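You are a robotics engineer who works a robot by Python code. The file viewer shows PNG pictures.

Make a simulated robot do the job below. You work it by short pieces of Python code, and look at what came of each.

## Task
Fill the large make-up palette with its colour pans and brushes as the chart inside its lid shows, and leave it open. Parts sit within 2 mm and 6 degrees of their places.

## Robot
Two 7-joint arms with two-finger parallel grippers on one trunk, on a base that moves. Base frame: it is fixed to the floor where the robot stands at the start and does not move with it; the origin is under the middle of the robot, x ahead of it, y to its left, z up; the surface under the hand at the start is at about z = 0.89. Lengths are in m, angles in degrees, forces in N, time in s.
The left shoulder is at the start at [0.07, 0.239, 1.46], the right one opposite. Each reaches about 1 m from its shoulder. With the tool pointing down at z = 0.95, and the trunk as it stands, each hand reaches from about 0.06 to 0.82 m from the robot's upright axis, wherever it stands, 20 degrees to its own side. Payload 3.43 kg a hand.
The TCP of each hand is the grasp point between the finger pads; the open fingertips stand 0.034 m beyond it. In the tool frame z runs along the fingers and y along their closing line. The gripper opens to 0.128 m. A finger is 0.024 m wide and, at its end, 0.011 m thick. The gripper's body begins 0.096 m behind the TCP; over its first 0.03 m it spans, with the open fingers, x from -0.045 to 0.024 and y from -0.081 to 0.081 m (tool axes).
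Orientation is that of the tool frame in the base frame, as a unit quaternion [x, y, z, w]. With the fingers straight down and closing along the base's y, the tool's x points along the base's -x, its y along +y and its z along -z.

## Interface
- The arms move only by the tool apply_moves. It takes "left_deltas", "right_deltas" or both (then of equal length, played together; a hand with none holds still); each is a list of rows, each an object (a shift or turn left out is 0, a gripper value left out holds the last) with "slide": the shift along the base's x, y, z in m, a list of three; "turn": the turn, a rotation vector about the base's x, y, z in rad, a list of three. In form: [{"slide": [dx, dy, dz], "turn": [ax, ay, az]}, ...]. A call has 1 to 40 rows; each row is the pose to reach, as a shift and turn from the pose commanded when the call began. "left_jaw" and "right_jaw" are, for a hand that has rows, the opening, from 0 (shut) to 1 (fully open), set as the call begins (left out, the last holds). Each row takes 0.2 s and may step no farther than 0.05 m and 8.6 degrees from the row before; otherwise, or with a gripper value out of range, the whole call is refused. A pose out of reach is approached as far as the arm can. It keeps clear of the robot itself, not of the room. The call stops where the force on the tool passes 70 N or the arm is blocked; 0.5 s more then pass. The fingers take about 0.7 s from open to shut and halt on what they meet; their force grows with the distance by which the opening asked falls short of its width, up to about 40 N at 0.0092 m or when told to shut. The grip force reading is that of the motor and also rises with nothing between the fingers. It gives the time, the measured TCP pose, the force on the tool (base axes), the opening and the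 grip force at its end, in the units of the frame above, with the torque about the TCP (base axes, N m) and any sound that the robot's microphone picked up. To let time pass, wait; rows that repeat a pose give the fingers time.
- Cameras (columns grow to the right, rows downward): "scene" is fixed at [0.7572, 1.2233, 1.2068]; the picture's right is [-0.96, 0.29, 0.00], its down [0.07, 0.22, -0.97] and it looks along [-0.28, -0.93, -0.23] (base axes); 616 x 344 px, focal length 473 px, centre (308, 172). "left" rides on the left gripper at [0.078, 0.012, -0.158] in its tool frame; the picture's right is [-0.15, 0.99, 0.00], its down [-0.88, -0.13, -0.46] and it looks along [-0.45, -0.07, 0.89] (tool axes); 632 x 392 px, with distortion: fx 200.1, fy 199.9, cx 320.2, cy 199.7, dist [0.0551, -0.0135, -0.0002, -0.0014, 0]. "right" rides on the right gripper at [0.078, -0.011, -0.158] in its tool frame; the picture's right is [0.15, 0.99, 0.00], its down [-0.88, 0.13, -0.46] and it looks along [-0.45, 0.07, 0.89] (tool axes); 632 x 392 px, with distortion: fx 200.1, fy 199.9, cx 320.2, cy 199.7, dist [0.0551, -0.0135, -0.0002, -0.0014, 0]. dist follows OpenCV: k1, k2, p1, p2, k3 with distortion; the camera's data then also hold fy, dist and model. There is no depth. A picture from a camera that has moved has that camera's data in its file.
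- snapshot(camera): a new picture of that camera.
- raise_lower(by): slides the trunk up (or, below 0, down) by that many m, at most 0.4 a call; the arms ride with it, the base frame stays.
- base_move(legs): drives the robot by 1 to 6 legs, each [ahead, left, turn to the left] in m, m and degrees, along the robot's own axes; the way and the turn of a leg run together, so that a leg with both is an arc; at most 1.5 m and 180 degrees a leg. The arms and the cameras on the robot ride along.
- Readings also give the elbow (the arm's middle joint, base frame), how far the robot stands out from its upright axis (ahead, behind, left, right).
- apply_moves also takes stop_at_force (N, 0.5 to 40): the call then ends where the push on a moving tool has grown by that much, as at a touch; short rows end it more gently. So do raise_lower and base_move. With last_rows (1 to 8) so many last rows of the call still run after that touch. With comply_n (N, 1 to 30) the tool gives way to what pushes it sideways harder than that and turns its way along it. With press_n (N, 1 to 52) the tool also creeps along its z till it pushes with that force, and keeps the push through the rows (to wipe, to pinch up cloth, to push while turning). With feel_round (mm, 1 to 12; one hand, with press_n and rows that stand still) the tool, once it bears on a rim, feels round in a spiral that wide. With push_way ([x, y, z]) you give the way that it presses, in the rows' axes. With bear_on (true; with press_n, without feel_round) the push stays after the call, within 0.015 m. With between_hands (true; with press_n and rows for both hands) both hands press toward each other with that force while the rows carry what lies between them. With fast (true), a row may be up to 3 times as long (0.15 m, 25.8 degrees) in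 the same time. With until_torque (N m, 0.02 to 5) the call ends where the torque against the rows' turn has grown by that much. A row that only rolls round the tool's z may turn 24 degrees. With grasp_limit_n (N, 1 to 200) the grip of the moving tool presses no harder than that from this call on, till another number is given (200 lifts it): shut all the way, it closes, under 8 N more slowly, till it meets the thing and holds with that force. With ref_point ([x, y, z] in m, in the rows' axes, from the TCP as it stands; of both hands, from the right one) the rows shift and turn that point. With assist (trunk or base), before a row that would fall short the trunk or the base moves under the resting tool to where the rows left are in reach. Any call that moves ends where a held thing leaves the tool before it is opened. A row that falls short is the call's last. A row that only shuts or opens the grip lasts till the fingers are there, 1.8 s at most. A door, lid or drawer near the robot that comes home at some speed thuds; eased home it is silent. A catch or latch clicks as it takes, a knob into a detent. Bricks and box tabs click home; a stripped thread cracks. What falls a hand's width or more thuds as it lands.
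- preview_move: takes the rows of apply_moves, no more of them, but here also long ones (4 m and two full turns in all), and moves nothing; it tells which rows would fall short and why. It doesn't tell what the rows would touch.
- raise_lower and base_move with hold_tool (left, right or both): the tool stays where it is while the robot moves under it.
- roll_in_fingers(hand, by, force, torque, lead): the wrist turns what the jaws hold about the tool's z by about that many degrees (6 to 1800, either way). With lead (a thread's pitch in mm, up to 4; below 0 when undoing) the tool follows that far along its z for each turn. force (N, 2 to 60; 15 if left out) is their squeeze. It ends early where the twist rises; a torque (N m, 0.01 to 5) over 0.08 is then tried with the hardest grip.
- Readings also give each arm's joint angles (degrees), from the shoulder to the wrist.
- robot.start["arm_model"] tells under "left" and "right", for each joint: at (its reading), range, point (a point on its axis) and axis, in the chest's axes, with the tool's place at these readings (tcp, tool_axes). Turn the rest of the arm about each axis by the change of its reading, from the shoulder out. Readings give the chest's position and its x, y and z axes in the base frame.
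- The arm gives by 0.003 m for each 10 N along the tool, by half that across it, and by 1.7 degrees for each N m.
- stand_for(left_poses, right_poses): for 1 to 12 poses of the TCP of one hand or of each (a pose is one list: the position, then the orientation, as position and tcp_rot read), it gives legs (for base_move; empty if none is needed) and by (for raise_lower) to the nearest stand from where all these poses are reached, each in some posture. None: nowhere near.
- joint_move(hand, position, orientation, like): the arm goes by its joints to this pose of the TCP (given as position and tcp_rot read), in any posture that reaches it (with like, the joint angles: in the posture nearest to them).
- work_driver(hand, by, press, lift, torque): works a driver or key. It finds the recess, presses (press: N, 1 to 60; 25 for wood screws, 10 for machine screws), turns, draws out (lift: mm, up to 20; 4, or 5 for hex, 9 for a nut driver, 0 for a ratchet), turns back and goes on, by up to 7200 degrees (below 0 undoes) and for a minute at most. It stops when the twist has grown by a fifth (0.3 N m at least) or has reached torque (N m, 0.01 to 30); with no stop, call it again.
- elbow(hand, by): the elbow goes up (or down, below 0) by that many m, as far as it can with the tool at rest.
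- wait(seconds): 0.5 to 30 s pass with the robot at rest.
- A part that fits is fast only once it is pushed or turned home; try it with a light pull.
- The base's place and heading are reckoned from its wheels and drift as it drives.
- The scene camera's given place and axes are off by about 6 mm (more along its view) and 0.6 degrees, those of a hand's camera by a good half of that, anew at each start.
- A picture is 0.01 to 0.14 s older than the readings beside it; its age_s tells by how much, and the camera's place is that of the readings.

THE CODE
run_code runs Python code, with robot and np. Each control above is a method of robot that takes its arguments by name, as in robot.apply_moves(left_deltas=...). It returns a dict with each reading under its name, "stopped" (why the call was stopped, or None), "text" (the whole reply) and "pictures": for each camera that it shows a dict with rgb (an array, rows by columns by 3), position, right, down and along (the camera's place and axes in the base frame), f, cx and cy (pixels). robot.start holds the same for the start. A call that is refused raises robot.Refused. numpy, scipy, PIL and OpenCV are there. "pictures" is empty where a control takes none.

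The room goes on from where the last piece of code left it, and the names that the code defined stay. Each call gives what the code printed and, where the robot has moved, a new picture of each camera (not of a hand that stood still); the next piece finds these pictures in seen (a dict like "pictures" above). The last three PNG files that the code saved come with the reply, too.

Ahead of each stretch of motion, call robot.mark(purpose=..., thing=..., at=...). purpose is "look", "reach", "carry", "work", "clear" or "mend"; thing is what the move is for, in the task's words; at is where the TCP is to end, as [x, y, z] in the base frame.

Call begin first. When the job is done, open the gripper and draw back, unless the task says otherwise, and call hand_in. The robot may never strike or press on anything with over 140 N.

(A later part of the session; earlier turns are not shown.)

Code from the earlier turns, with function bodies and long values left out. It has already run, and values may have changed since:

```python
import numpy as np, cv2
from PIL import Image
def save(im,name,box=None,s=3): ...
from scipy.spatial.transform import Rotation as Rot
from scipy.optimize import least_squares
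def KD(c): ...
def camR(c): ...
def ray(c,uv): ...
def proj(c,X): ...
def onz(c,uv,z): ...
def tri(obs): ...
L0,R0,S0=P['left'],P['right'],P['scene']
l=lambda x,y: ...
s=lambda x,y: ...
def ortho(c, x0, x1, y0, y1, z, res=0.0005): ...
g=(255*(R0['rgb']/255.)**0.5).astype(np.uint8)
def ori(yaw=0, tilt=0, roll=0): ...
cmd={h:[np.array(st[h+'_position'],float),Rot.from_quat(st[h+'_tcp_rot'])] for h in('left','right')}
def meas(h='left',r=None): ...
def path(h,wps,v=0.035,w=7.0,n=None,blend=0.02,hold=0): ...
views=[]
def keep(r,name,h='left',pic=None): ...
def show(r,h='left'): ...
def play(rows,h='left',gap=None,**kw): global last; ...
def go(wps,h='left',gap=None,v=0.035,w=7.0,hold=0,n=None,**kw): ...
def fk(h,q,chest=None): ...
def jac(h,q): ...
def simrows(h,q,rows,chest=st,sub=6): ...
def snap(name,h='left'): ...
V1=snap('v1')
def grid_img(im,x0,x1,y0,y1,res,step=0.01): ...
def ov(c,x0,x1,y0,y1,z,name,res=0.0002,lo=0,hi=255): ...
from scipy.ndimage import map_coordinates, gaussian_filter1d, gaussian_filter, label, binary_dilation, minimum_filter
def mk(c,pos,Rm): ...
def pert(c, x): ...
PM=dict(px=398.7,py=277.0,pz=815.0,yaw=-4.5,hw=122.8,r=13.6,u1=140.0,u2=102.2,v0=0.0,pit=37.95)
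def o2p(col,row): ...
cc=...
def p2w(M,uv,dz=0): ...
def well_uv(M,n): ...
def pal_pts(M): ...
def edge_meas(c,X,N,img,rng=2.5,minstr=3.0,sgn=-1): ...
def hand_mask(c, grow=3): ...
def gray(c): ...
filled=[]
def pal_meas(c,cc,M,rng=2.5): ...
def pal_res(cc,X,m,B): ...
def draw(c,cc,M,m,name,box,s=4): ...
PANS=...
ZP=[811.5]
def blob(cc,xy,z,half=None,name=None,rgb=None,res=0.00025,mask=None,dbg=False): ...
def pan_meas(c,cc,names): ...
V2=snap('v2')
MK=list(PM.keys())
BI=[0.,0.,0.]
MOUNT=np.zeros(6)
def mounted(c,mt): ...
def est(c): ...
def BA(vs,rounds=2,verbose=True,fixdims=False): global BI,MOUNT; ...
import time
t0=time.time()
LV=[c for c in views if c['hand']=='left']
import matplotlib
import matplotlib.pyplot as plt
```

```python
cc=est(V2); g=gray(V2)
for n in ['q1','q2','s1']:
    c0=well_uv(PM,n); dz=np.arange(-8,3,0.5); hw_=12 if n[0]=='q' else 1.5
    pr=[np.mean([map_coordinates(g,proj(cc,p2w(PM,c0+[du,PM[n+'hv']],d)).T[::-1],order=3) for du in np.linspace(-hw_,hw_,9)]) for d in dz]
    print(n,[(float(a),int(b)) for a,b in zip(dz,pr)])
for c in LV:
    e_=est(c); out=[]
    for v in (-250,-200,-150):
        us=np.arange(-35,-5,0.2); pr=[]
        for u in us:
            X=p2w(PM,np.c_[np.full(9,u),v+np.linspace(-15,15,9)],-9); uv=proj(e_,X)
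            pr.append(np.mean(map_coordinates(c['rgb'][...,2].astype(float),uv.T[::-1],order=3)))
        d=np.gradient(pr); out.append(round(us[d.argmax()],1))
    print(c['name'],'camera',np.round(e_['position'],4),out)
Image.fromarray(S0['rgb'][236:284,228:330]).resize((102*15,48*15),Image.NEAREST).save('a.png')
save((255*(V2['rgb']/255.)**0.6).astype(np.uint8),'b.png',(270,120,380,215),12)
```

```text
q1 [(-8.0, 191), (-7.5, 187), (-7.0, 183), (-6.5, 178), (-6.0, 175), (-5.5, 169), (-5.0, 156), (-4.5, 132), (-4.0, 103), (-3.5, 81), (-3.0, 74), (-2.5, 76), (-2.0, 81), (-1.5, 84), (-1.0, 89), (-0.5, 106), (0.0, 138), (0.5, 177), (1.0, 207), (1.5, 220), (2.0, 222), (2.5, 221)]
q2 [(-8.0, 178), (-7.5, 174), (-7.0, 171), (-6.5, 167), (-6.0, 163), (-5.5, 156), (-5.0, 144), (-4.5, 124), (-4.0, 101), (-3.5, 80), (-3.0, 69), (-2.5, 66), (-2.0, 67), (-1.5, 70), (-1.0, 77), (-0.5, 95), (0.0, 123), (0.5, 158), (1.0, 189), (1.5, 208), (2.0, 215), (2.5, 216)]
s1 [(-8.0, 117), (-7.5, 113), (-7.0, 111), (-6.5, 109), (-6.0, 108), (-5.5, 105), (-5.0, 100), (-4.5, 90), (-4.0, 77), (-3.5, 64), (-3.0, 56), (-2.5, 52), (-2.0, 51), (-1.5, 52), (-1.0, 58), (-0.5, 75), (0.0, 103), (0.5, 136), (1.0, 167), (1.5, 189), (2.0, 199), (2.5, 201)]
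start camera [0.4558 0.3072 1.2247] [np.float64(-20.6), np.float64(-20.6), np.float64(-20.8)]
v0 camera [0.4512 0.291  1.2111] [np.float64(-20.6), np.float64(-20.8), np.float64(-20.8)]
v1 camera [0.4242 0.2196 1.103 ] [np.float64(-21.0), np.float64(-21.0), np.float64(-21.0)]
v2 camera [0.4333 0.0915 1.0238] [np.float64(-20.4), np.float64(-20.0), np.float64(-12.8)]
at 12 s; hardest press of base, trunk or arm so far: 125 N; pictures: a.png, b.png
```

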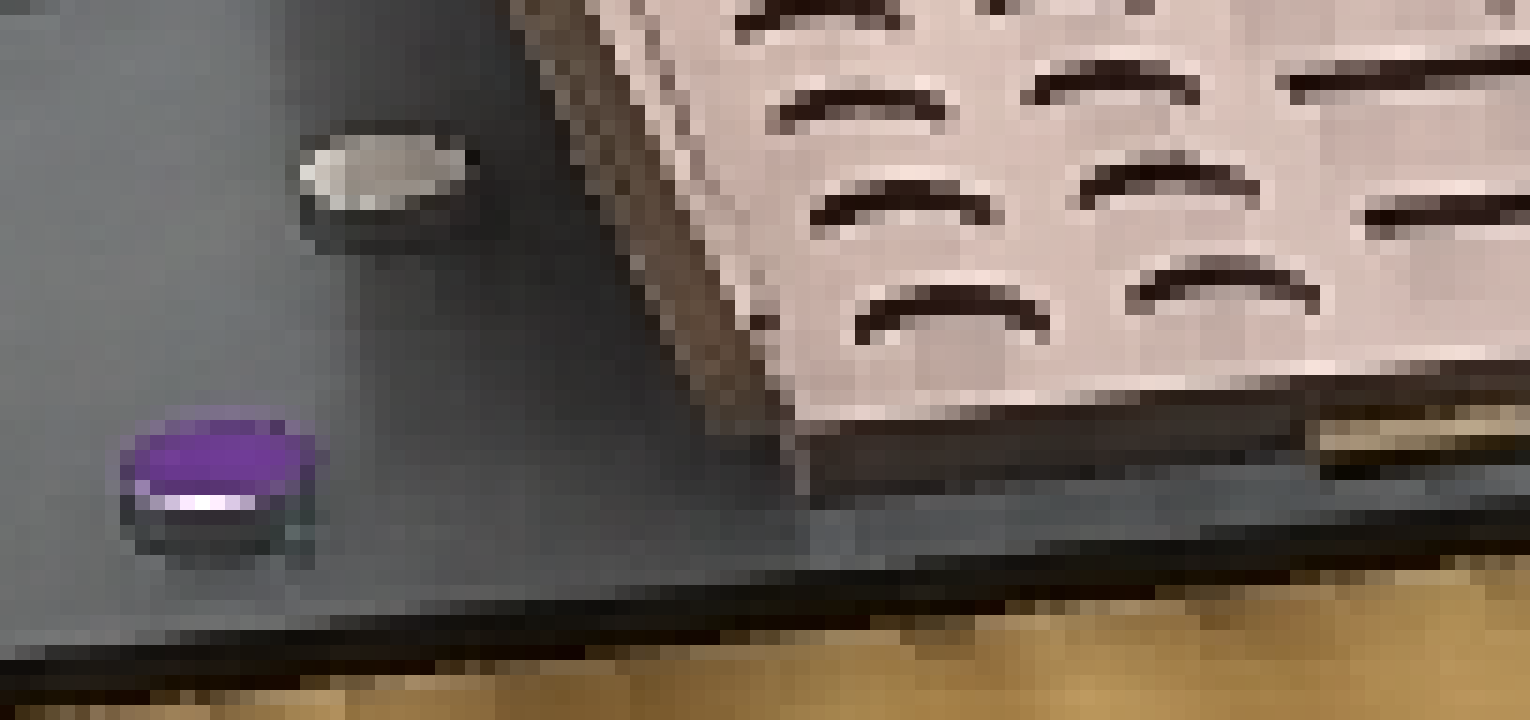

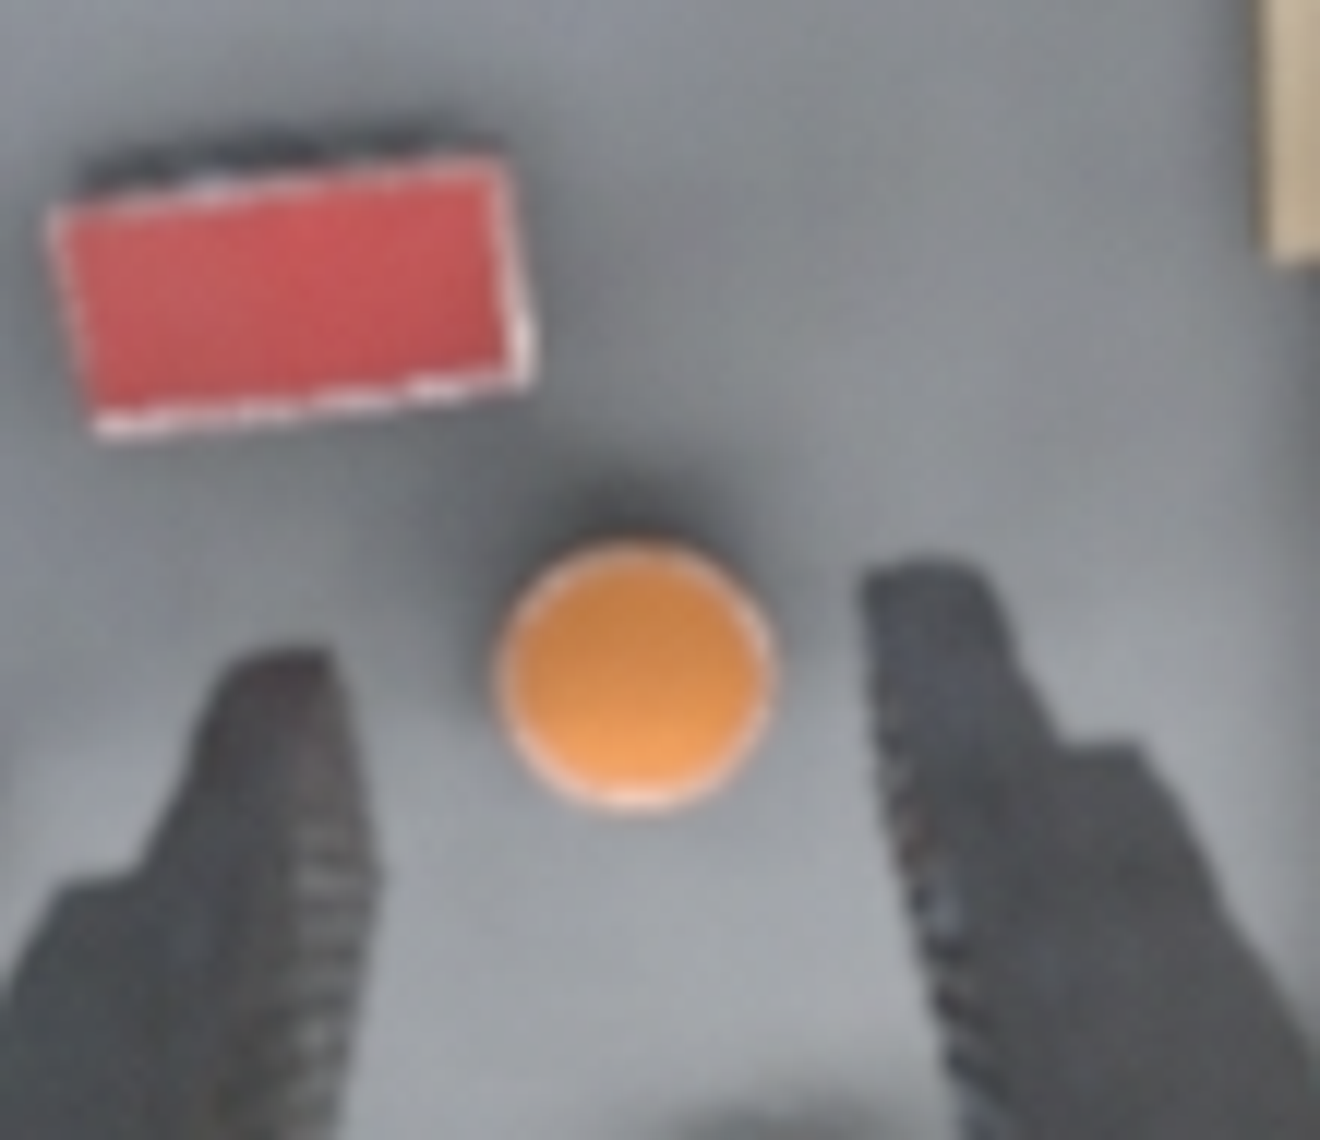

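```python
# camera rotation in the tool frame
Rtc=Rot.concatenate([c['tR'].inv()*Rot.from_matrix(camR(mounted(c,MOUNT))) for c in LV]).mean()
print(Rtc.as_matrix().T)
CT=mk(L0,[0.0775,0.0122,-0.158],Rtc.as_matrix())
def tipview(c,res=0.0001,z=0.034):
    xs=np.arange(-0.02,0.022,res); ys=np.arange(-0.08,0.08,res); X,Y=np.meshgrid(xs,ys,indexing='ij')
    uv=proj(CT,np.c_[X.ravel(),Y.ravel(),np.full(X.size,z)]).astype(np.float32)
    im=cv2.remap(c['rgb'],uv[:,0].reshape(X.shape),uv[:,1].reshape(X.shape),cv2.INTER_CUBIC); im=(255*(im/255.)**0.6).astype(np.uint8)
    for sg in(1,-1):
        a=int((sg*c['gap']/2+0.08)/res);b=int((sg*(c['gap']/2+0.011)+0.08)/res)
        cv2.rectangle(im,(a,80),(b,320),(255,255,0),1)
    return im
Image.fromarray(np.vstack([tipview(c) for c in (LV[0],V1,V2)])).save('a.png')
```

```text
[[-0.1475  0.9891  0.003 ]
 [-0.8784 -0.1296 -0.4601]
 [-0.4547 -0.0705  0.8879]]
at 12 s; hardest press of base, trunk or arm so far: 125 N; pictures: a.png
```

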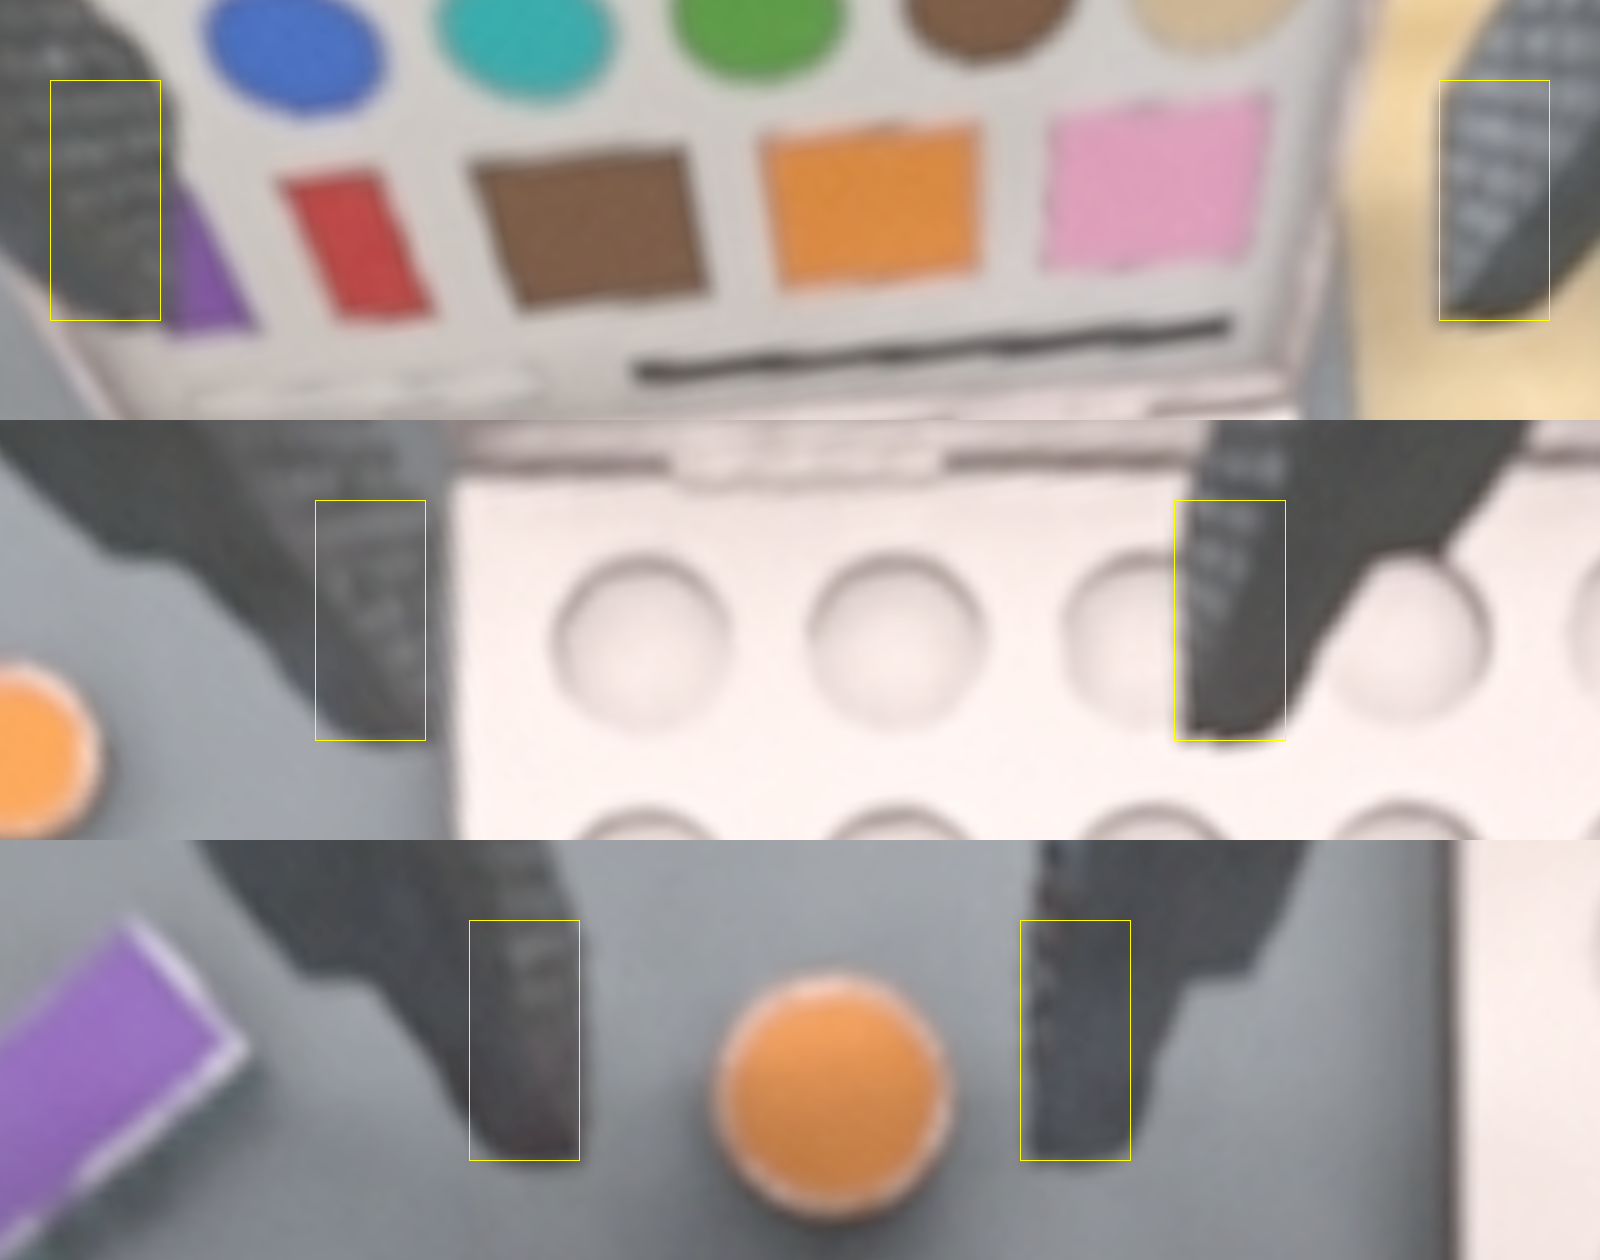

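```python
TTC=np.array([0.0777,0.0114,-0.1615]); TIP=np.array([0,0,0.034])
def tool(c):
    cc=est(c); R=Rot.from_matrix(camR(cc))*Rtc.inv(); return cc['position']+R.apply(TIP-TTC),R
def tocmd(c,tip,R):
    # commanded TCP pose that brings the fingertips to this pose of the map, from the picture c taken at the present command
    t0,R0_=tool(c); p0=t0-R0_.apply(TIP); p1=np.array(tip)-R.apply(TIP)
    return c['cmd'][0]+p1-p0, R*R0_.inv()*c['cmd'][1]
def yawof(R): 
    y=R.apply([0,1,0]); return np.degrees(np.arctan2(-y[0],y[1]))
def locate(c,names=None,verbose=True,x0=None,sp=(1.2,0.15)):
    names=list(PANS) if names is None else names
    base=mounted(c,MOUNT); x=np.array(c.get('x',np.zeros(6) if x0 is None else x0),float); X=pal_pts(PM)[0]
    for rd in range(3):
        cc=pert(base,x); m=pal_meas(c,cc,PM,rng=3.0 if rd==0 else 1.5); pm=pan_meas(c,cc,names) if rd!=1 else pm
        def f(xv):
            cc=pert(base,xv); e=pal_res(cc,X,m,BI); R_=[0.5*np.sign(e)*np.sqrt(2*2.25*(np.sqrt(1+e*e/2.25)-1))]
            for n,b in pm.items():
                e=(proj(cc,np.r_[PANS[n],ZP[0]]*1e-3)[0]-b['uv'])/0.15; R_.append(np.sign(e)*np.sqrt(2*4*(np.sqrt(1+e*e/4)-1)))
            R_.append(xv/np.array([sp[0]]*3+[sp[1]]*3)); return np.concatenate(R_)
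        so=least_squares(f,x,method='lm'); x=so.x
    c['x']=x; c['m']=m; c['pm']=pm; cov=np.linalg.inv(so.jac.T@so.jac); t,R=tool(c)
    d=(t-est(c)['position'])*1e3; Jt=np.c_[np.eye(3),-np.radians(1)*np.array([[0,-d[2],d[1]],[d[2],0,-d[0]],[-d[1],d[0],0]])]
    c['sd']=np.sqrt(np.diag(Jt@cov@Jt.T))
    if verbose:
        e=pal_res(est(c),X,m,BI)
        print(c['name'],'x',np.round(x,2),'edges',len(e),'rms',round(float(np.sqrt(np.mean(e**2))),2) if len(e) else None,'pans',len(pm),'| tip',np.round(t*1e3,2),'sd',np.round(c['sd'],2),'yaw',round(yawof(R),2),'z',np.round(R.apply([0,0,1]),4),'| tcp-cmd',np.round((t-R.apply(TIP)-c['cmd'][0])*1e3,2))
    return c
gone=[]
def look(name,**kw):
    c=snap(name); c['cmd']=[cmd['left'][0].copy(),cmd['left'][1]]; c['gone']=list(gone); c['filled']=list(filled); return locate(c,**kw)
V2['cmd']=list(cmd['left']); locate(V2)
pc,Rc=tocmd(V2,[PANS['orangeR'][0]*1e-3,PANS['orangeR'][1]*1e-3,0.8115],ori(-4.5))
rows=path('left',[(pc,Rc)],n=2)
for k in range(1,15): rows.append({'slide':list(np.array(rows[1]['slide'])+[0,0,-0.001*k]),'turn':rows[1]['turn']})
r=play(rows,stop_at_force=2.5)
print(r['text'])
V3=look('touch')
```

```text
v2 x [-0.18 -1.    0.49 -0.03 -0.05  0.03] edges 584 rms 1.34 pans 7 | tip [510.8   74.91 828.58] sd [0.03 0.03 0.05] yaw -4.23 z [ 0.0045  0.0024 -1.    ] | tcp-cmd [ 1.64 -3.18 -3.42]
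left t 15.0 pos [0.5107 0.076  0.8449] err mm [0. 0. 0.] rot err [0. 0. 0.] F [0.1, 1.0, 0.5] gap 0.0441 gf 0.0 stopped stopped in row 10 (left hand): the force on the tool changed by as much as was asked; the commanded pose now lies on the row's line, as far along as the tool got
time: 15.0
left_position: [0.5107, 0.076, 0.8449]
left_tcp_rot: [0.042, 0.999, -0.002, -0.001]
left_force: [0.1, 1.0, 0.5]
left_wrist_torque: [0.04, 0.0, -0.01]
left_finger_gap: 0.0441
left_finger_force: 0.0
left_joint angles: [39.0, 20.7, -73.8, 87.5, 43.3, -82.9, 57.9]
left_elbow: [0.3354, 0.3577, 1.1449]
right_position: [0.4766, -0.2888, 1.0236]
right_tcp_rot: [-0.027, 0.878, -0.048, 0.476]
right_force: [0.5, -0.2, 0.0]
right_wrist_torque: [-0.06, -0.01, 0.01]
right_finger_gap: 0.128
right_finger_force: 0.0
right_joint angles: [-20.1, 6.5, 2.0, 133.6, 0.1, -56.5, 0.5]
right_elbow: [-0.0447, -0.2901, 1.0493]
left joints allow a turn about the tool's z of: [260.0, -160.0]
trunk travel left (down, up): [-0.94, 0.0]
robot x, y, heading: [-0.0035, 0.0003, 0.2]
stands out: [0.563, 0.299, 0.441, 0.369]
chest position: [0.0034, -0.0011, 1.4605]
chest axes: [[1.0, 0.0016, -0.0024], [-0.0016, 1.0, 0.0001], [0.0024, -0.0001, 1.0]]
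hardest press of base, trunk or arm so far: 125 N
stops so far: 2
stopped in row 10 (left hand): the force on the tool changed by as much as was asked; the commanded pose now lies on the row's line, as far along as the tool got
touch x [-0.02 -1.04 -0.21 -0.03 -0.08  0.05] edges 483 rms 1.38 pans 5 | tip [512.2   76.57 807.04] sd [0.03 0.02 0.05] yaw -4.74 z [ 0.0004 -0.0026 -1.    ] | tcp-cmd [ 1.49  0.66 -3.86]
at 15 s; hardest press of base, trunk or arm so far: 125 N; pictures: scene, left
```

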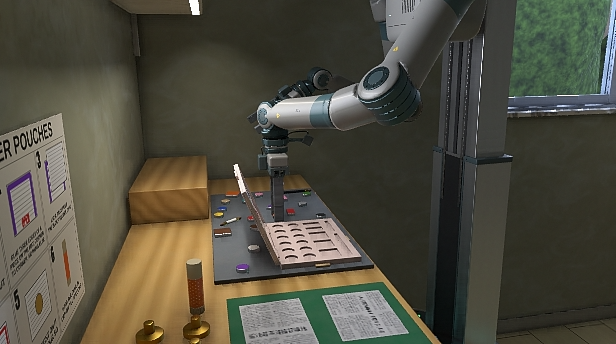

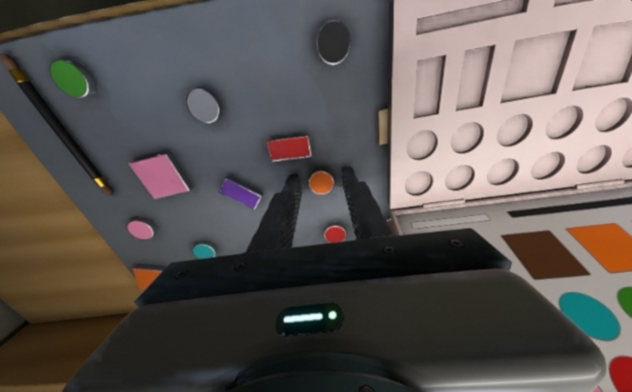

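```python
def sideview(c,P0,P1,z0,z1,res=0.00005):
    P0=np.array(P0)*1e-3;P1=np.array(P1)*1e-3; n=int(np.linalg.norm(P1-P0)/res); t=np.linspace(0,1,n); zs=np.arange(z1,z0,-res*1e3)*1e-3
    X=np.zeros((len(zs),n,3)); X[...,:2]=P0+t[:,None]*(P1-P0); X[...,2]=zs[:,None]
    uv=proj(c,X.reshape(-1,3)).astype(np.float32)
    im=cv2.remap(c['rgb'],uv[:,0].reshape(X.shape[:2]),uv[:,1].reshape(X.shape[:2]),cv2.INTER_CUBIC); im=np.clip(im.astype(float)*1.6,0,255).astype(np.uint8)
    for z in np.arange(np.ceil(z0),z1):
        v=int((z1-z)/res/1e3); cv2.line(im,(0,v),(25,v),(255,255,0),1); cv2.putText(im,'%d'%z,(28,v+4),0,0.4,(255,255,0),1)
    return im
px_,py_=PANS['pinkQ']
ims=[sideview(est(c),(px_-28,py_+20-0.6),(px_+28,py_+20+0.6),798,817) for c in (V2,V3)]
# palette's right side, seen from outside
a=p2w(PM,[[5,-122],[61,-122]])[:,:2]*1e3
ims.append(sideview(est(V3),a[0],a[1],798,817))
w=min(i.shape[1] for i in ims); Image.fromarray(np.vstack([i[:,:w] for i in ims])).save('a.png')
for c in LV[:3]:
    e_=est(c); out=[]
    for u in (10,30,130,150):
        vs=np.arange(124,142,0.1); pr=[]
        for v in vs:
            uv=proj(e_,p2w(PM,np.c_[u+np.linspace(-8,8,9),np.full(9,v)],-10)); im=c['rgb'].astype(float)
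            pr.append(np.mean(map_coordinates(im[...,0]-im[...,2],uv.T[::-1],order=3)))
        d=gaussian_filter1d(pr,4,order=1); out.append(round(float(vs[d.argmax()]),1))
    print(c['name'],np.round((0.41-e_['position'][1])/(e_['position'][2]-0.805),2),out)
ov(est(V3),0.35,0.57,-0.16,0.14,0.8126,'b.png',hi=170)
```

```text
start 0.25 [138.8, 139.0, 138.6, 138.8]
v0 0.29 [138.9, 138.8, 138.8, 138.8]
v1 0.64 [137.9, 138.0, 137.8, 138.0]
at 15 s; hardest press of base, trunk or arm so far: 125 N; pictures: a.png, b.png
```

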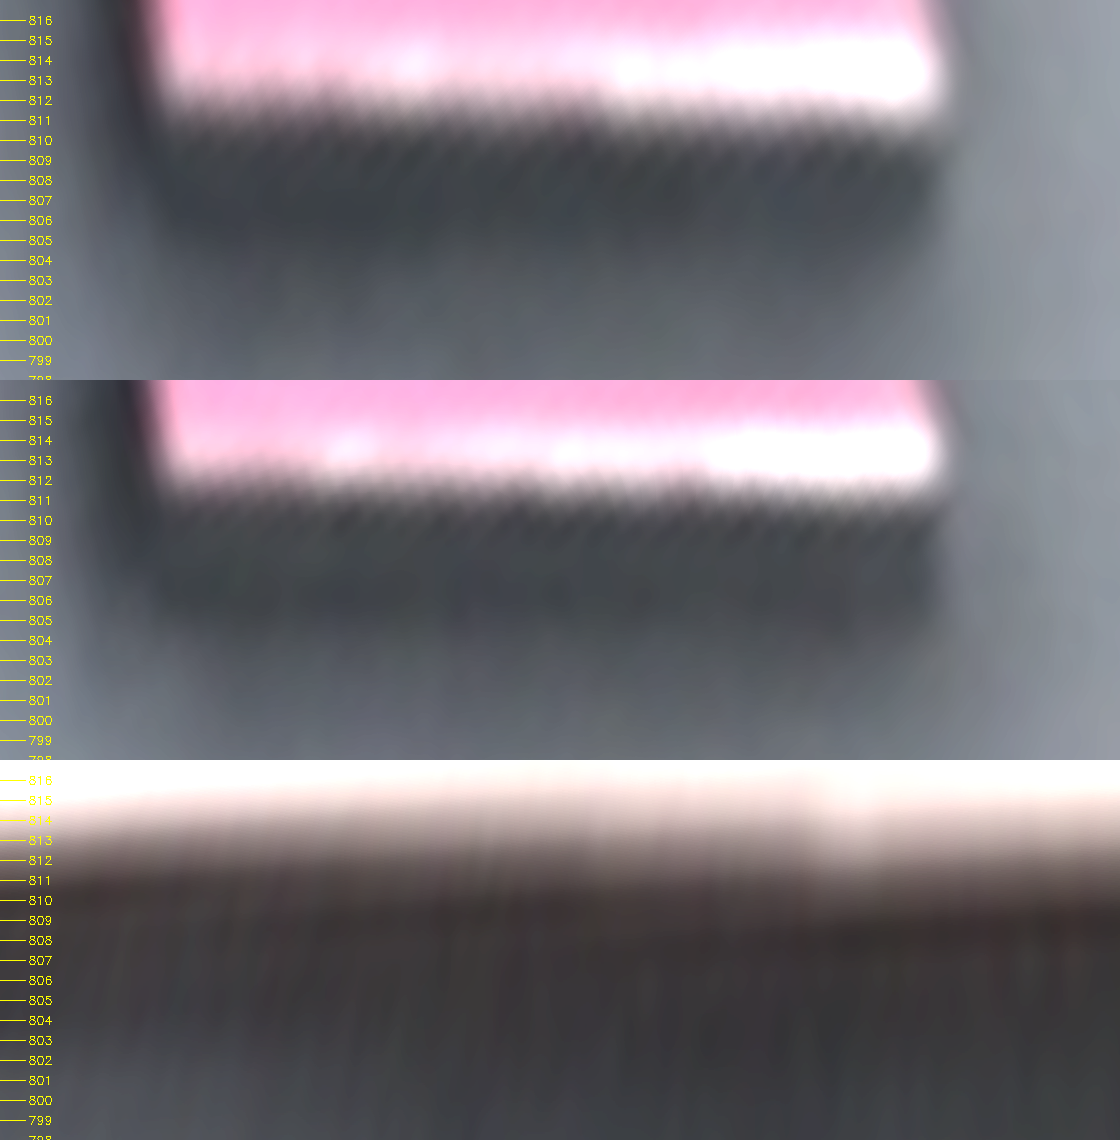

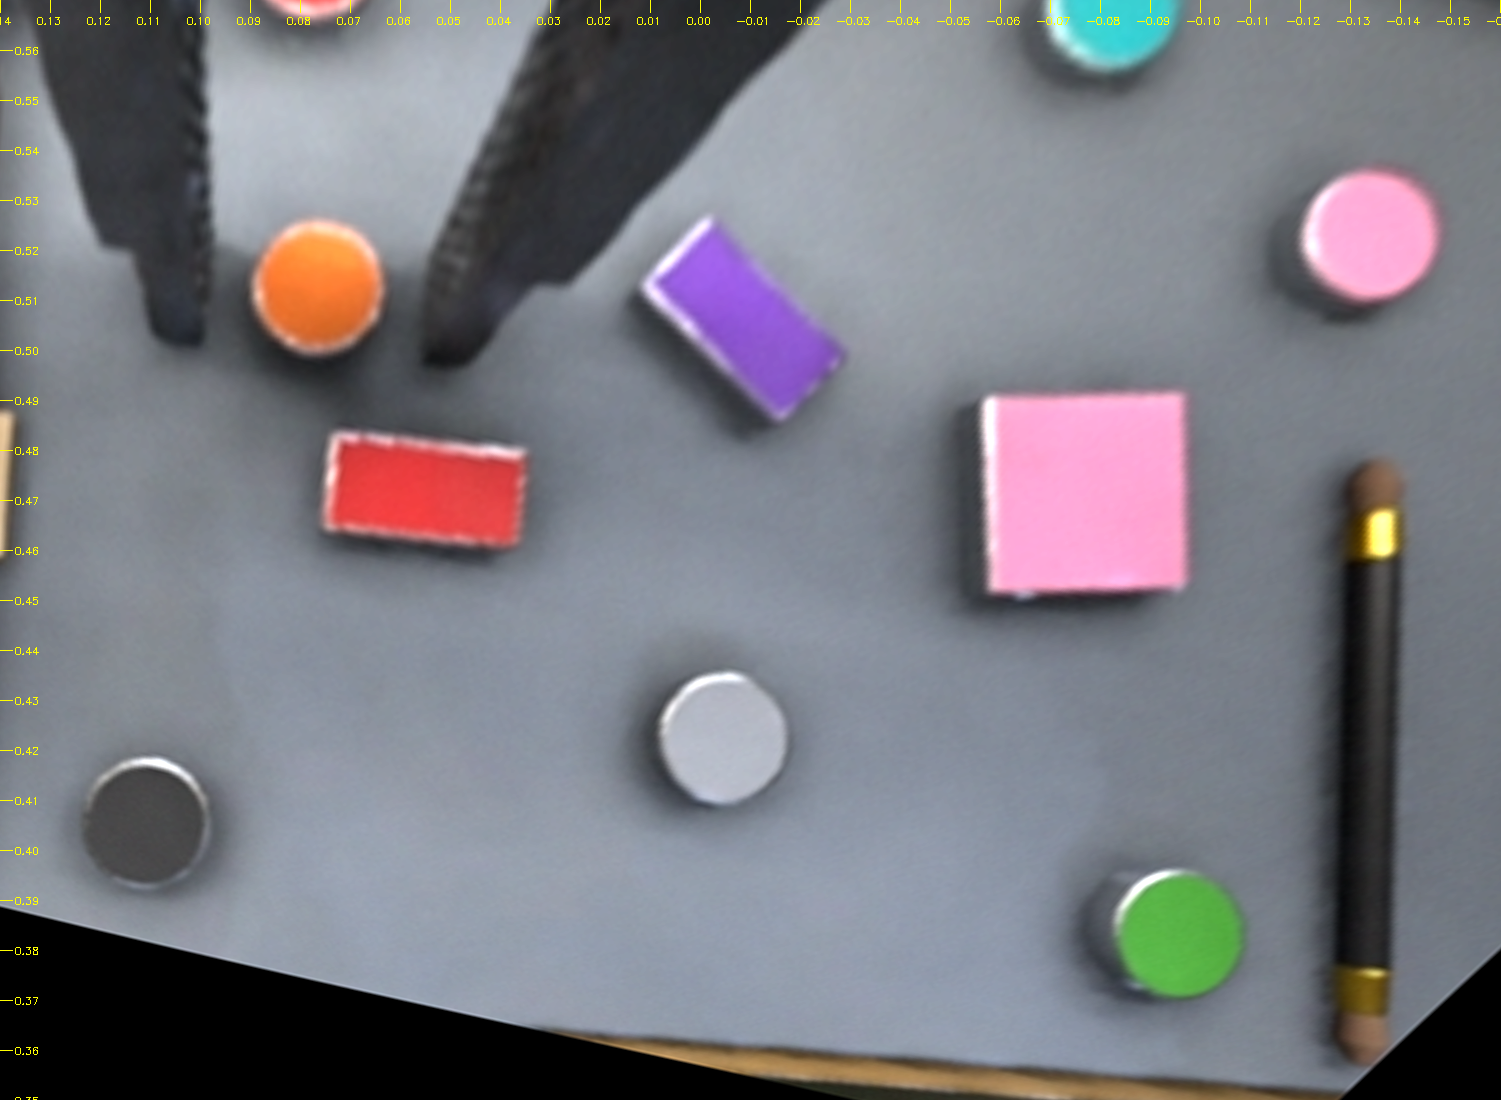

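```python
def lin(c): return ((c['rgb']/255.)**2.2)
def tip_edges(c):
    im=lin(c).mean(2)*255; out=[]
    for sg in(-1,1):
        xs=np.linspace(-0.008,0.009,8); ys=np.arange(-0.005,0.005,0.00005); v=[]
        for x in xs:
            uv=proj(CT,np.c_[np.full(len(ys),x),sg*(c['gap']/2)+0.001+ys,np.full(len(ys),0.034)])
            pr=map_coordinates(im,uv.T[::-1],order=3); d=-sg*gaussian_filter1d(pr,6,order=1,mode='nearest'); k=d.argmax()
            v.append((sg*c['gap']/2+0.001+ys[k])*1e3)
        out.append(np.round(v,2))
    return out
for c in LV+[V3]:
    a,b=tip_edges(c); print(c['name'],c['gap'],a,b,'gap',round(np.median(b)-np.median(a),2),'mid',round((np.median(a)+np.median(b))/2,2))
r=robot.wait(seconds=1.0); last=r; print(r['left_force'],r['left_position'])
Image.fromarray(seen['scene']['rgb'][190:232,255:310]).resize((55*20,42*20),Image.NEAREST).save('a.png')
```

```text
start 0.1279 [-61.9  -61.75 -61.9  -60.3  -58.9  -58.4  -61.4  -61.65] [63.4  63.3  63.3  63.3  63.35 63.35 63.35 63.45] gap 124.88 mid 0.91
v0 0.09 [-43.7  -43.6  -43.8  -43.45 -43.55 -43.45 -43.4  -43.5 ] [44.9  44.7  44.55 44.85 44.65 44.9  44.75 46.5 ] gap 88.32 mid 0.64
v1 0.075 [-34.15 -34.3  -34.1  -33.9  -34.   -34.   -34.   -34.1 ] [37.45 37.35 37.4  37.5  37.4  37.65 37.7  37.45] gap 71.5 mid 1.7
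v2 0.0441 [-21.15 -20.9  -21.15 -20.8  -20.75 -20.85 -20.8  -21.  ] [22.3  22.35 22.15 22.2  22.15 22.5  22.45 22.3 ] gap 43.18 mid 0.71
touch 0.0441 [-21.05 -20.6  -20.85 -20.7  -20.5  -19.65 -20.75 -20.55] [22.25 22.2  22.   21.85 22.1  23.3  22.75 22.3 ] gap 42.88 mid 0.79
[0.5, 0.6, 0.2] [0.5112, 0.0752, 0.8442]
at 16 s; hardest press of base, trunk or arm so far: 125 N; pictures: scene, a.png
```

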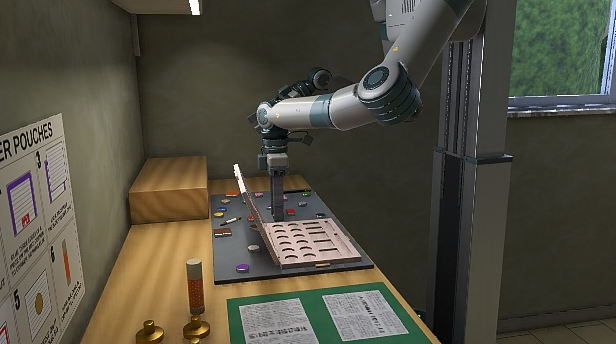

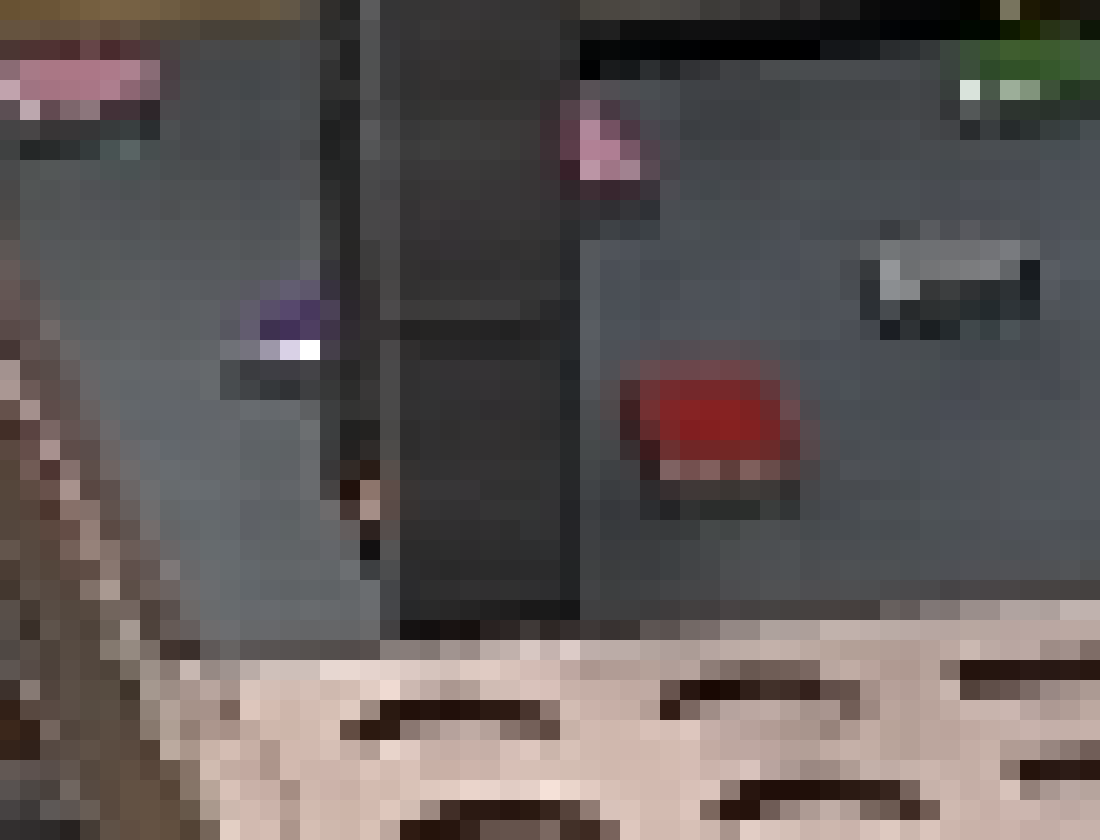

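```python
TTC=np.array([0.0781,0.0117,-0.1633]); ZM=804.7; ZG=ZM+4.3
V3b=look('touch2')
pc,Rc=tocmd(V3b,[PANS['orangeR'][0]*1e-3,PANS['orangeR'][1]*1e-3,ZG*1e-3],ori(-4.5))
r=go([(pc,Rc)],n=1)
r=play([{'slide':[0,0,0]}],gap=0,grasp_limit_n=15)
gone.append('orangeR')
G1=look('grip_orange')
b=blob(est(G1),PANS['orangeR'],ZP[0],name='orangeR'); print(b)
save(G1['rgb'],'a.png',(270,120,380,215),10)
```

```text
touch2 x [-0.64 -0.48  0.78 -0.09 -0.07 -0.06] edges 474 rms 1.43 pans 5 | tip [513.14  75.63 805.41] sd [0.03 0.03 0.05] yaw -4.75 z [-0.0002 -0.004  -1.    ] | tcp-cmd [ 2.45 -0.24 -5.49]
left t 17.2 pos [0.51   0.077  0.8471] err mm [-0.1  0.4 -1.4] rot err [-0.23  0.01 -0.25] F [0.3, 0.4, -0.4] gap 0.0441 gf 0.1 stopped None
left t 19.2 pos [0.5095 0.077  0.8469] err mm [-0.6  0.4 -1.6] rot err [ 0.01  0.12 -0.13] F [0.3, 0.5, -0.5] gap 0.0253 gf 11.5 stopped None
grip_orange x [ 0.68  0.29 -0.19  0.09 -0.06 -0.08] edges 510 rms 1.39 pans 5 | tip [511.66  77.23 808.48] sd [0.03 0.02 0.05] yaw -4.76 z [-0.0038  0.0008 -1.    ] | tcp-cmd [ 1.66  0.61 -6.01]
{'X': array([0.5128, 0.077 , 0.8126]), 'uv': array([320.7421, 182.6618]), 'area': np.float64(455.61740719910006), 'a2': np.float64(4.024159001238502), 'a4': np.float64(-3.1587383840492538), 'col': array([126.,  64.,  30.])}
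at 19 s; hardest press of base, trunk or arm so far: 125 N; pictures: scene, left, a.png
```

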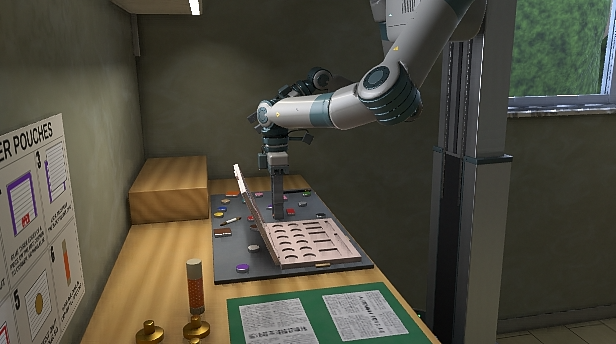

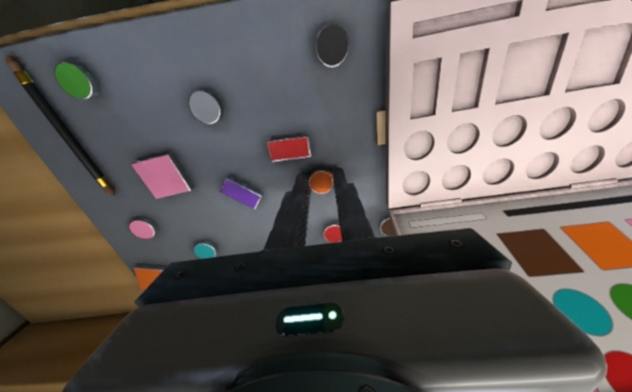

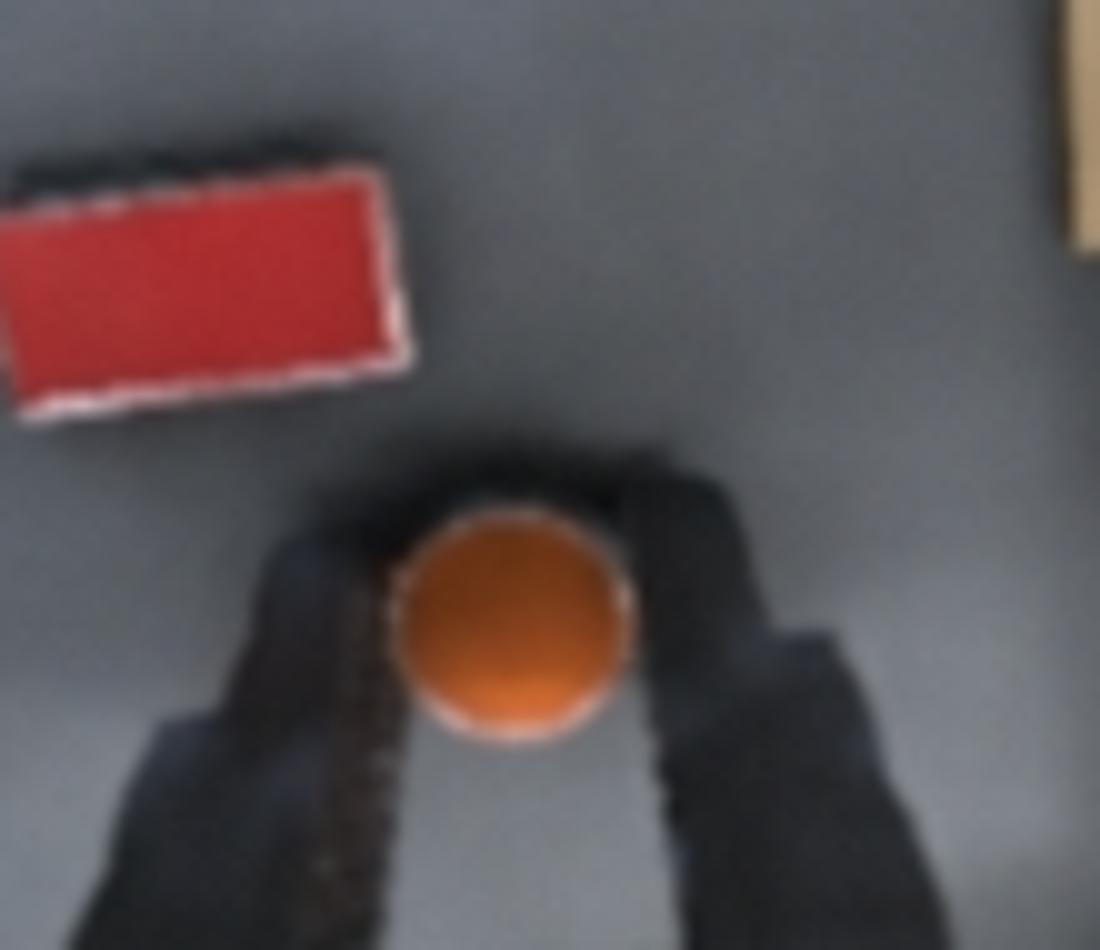

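```python
def wellw(n,dz=0): return p2w(PM,well_uv(PM,n),dz)[0]
held={}
def sethold(c,name,xy,yaw=0.,z=None):
    # pose of the part's bottom middle in the tool frame (from the tip), as gripped
    t,R=tool(c); o=R.inv().apply(np.r_[xy[0],xy[1],ZM if z is None else z]*1e-3-t)
    held.clear(); held.update(name=name,o=o,R=R.inv()*Rot.from_euler('z',yaw,degrees=True),pic=c); print('held',np.round(o*1e3,2))
sethold(G1,'orangeR',PANS['orangeR']); held['o'][1]=0.0002*0
def place_pose(well,R,dz): return wellw(well,dz)-R.apply(held['o'])
def report(c,well):
    t,R=tool(c); b=t+R.apply(held['o']); d=(b-wellw(well))*1e3; Rp=R*held['R']
    print('  part - well mm',np.round(d,2),'up',np.round(Rp.apply([0,0,1]),4),'yaw-pal',round(Rp.as_euler('zyx',degrees=True)[0]-PM['yaw'],2)); return d
Rp=ori(PM['yaw'])
t0,_=tool(G1); tp=place_pose('a2',Rp,2.5)
wps=[tocmd(G1,t0+[0,0.005,0.022],Rp),tocmd(G1,t0+[0.004,0.04,0.034],Rp),tocmd(G1,tp+[-0.003,-0.03,0.022],Rp),tocmd(G1,tp+[0,0,0.008],Rp)]
robot.mark(purpose='carry',thing='orange round colour pan',at=[float(x) for x in tocmd(G1,place_pose('a2',Rp,-4),Rp)[0]])
rows=path('left',wps,v=0.035)
pe,Re=tocmd(G1,tp,Rp); rows.append({'slide':list(pe-cmd['left'][0]),'turn':rows[-1]['turn']})
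r=play(rows)
H1=look('hover_a2'); report(H1,'a2')
save(H1['rgb'],'a.png',(270,130,380,215),10)
```

```text
held [-1.   -0.79  3.78]
left t 21.5 pos [0.5401 0.2865 0.8606] err mm [-0.5  2.1 -0.5] rot err [ 0.27 -0.02  0.03] F [0.3, -1.2, 0.2] gap 0.0253 gf 12.2 stopped None
hover_a2 x [ 0.9  -0.96 -0.2   0.03  0.11  0.13] edges 691 rms 1.86 pans 6 | tip [542.64 286.15 821.04] sd [0.02 0.02 0.06] yaw -4.35 z [ 0.003   0.0039 -1.    ] | tcp-cmd [ 1.94  1.61 -6.03]
  part - well mm [0.39 1.15 2.48] up [-0.0068 -0.0031  1.    ] yaw-pal 4.88
at 22 s; hardest press of base, trunk or arm so far: 125 N; pictures: scene, left, a.png
```

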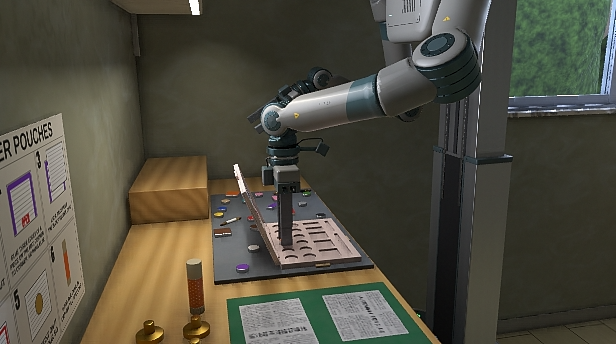

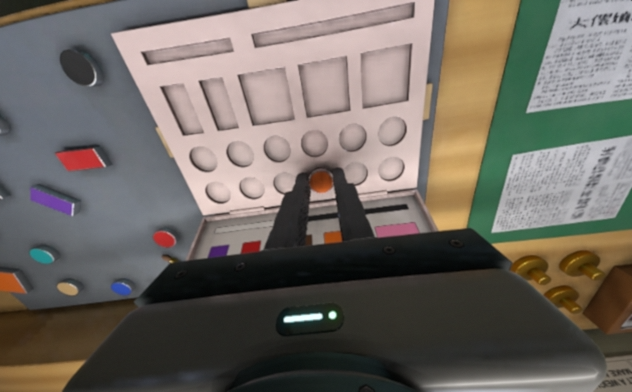

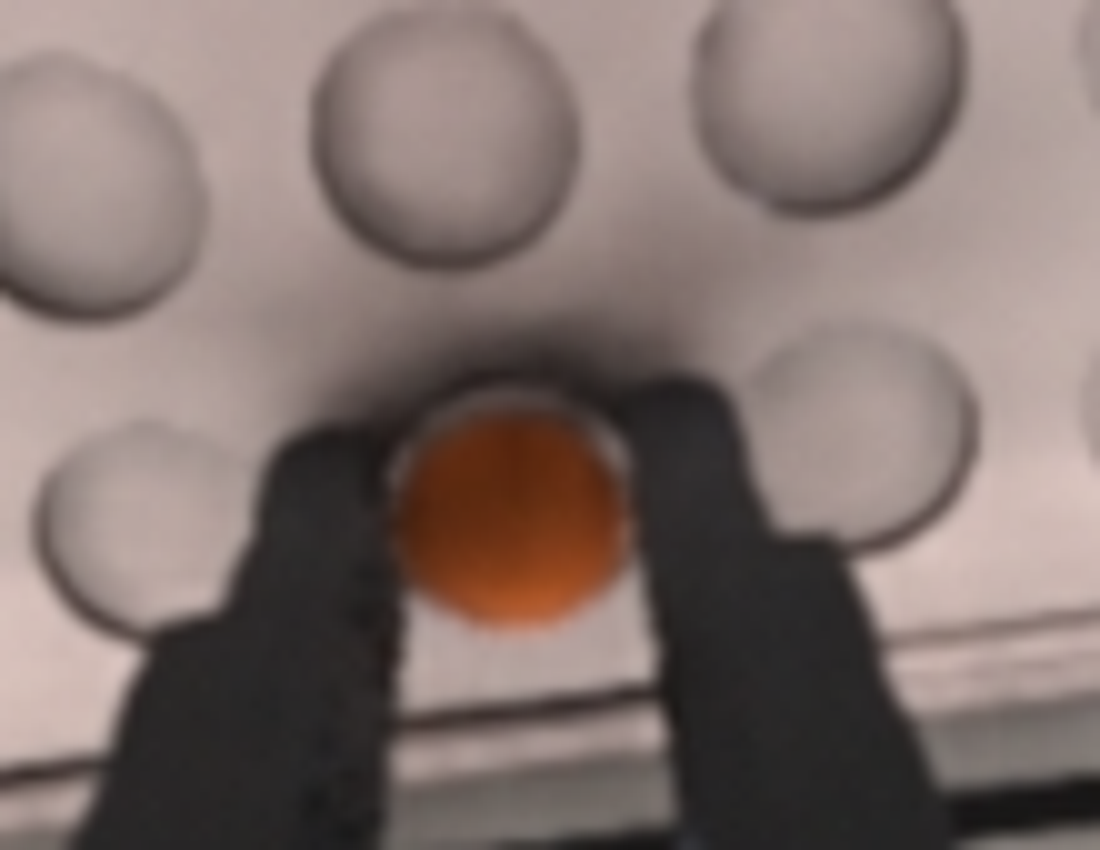

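```python
def toolortho(c,zt,half=0.022,res=0.0001,x0=0.,y0=0.):
    ct=mk(c,TTC,Rtc.as_matrix()); xs=np.arange(-half,half,res); X,Y=np.meshgrid(xs+x0,xs+y0,indexing='ij')
    uv=proj(ct,np.c_[X.ravel(),Y.ravel(),np.full(X.size,zt)]).astype(np.float32)
    return cv2.remap(c['rgb'],uv[:,0].reshape(X.shape),uv[:,1].reshape(X.shape),cv2.INTER_CUBIC),X,Y
ims=[]
zt=0.034+held['o'][2]-0.0079
for c in (G1,H1):
    im,X,Y=toolortho(c,zt); f=im.astype(float)+3
    nc=f/f.sum(2,keepdims=True); w=(nc[...,0]-nc[...,2]); w=np.clip(w/np.median(w[200:240,200:240]),0,1)
    ww=np.clip((w-0.4)/0.2,0,1)*(X**2+Y**2<0.016**2); print((ww*X).sum()/ww.sum()*1e3,(ww*Y).sum()/ww.sum()*1e3,np.sqrt(ww.sum()*0.01/np.pi))
    g=(255*(im/255.)**0.6).astype(np.uint8); cv2.circle(g,(int(220+held['o'][1]*1e4),int(220+held['o'][0]*1e4)),130,(0,255,0),1)
    ims.append(np.vstack([g,np.repeat((w*255).astype(np.uint8)[...,None],3,2)]))
Image.fromarray(np.hstack(ims)).resize((1320,1320)).save('a.png')
draw(H1,est(H1),PM,H1['m'],'b.png',(100,0,440,230),4)
```

```text
-0.49876457845339395 -0.20835014928824538 11.434048566435722
-0.18281411928608401 -0.1576684201284157 11.651368673800164
at 22 s; hardest press of base, trunk or arm so far: 125 N; pictures: a.png, b.png
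```

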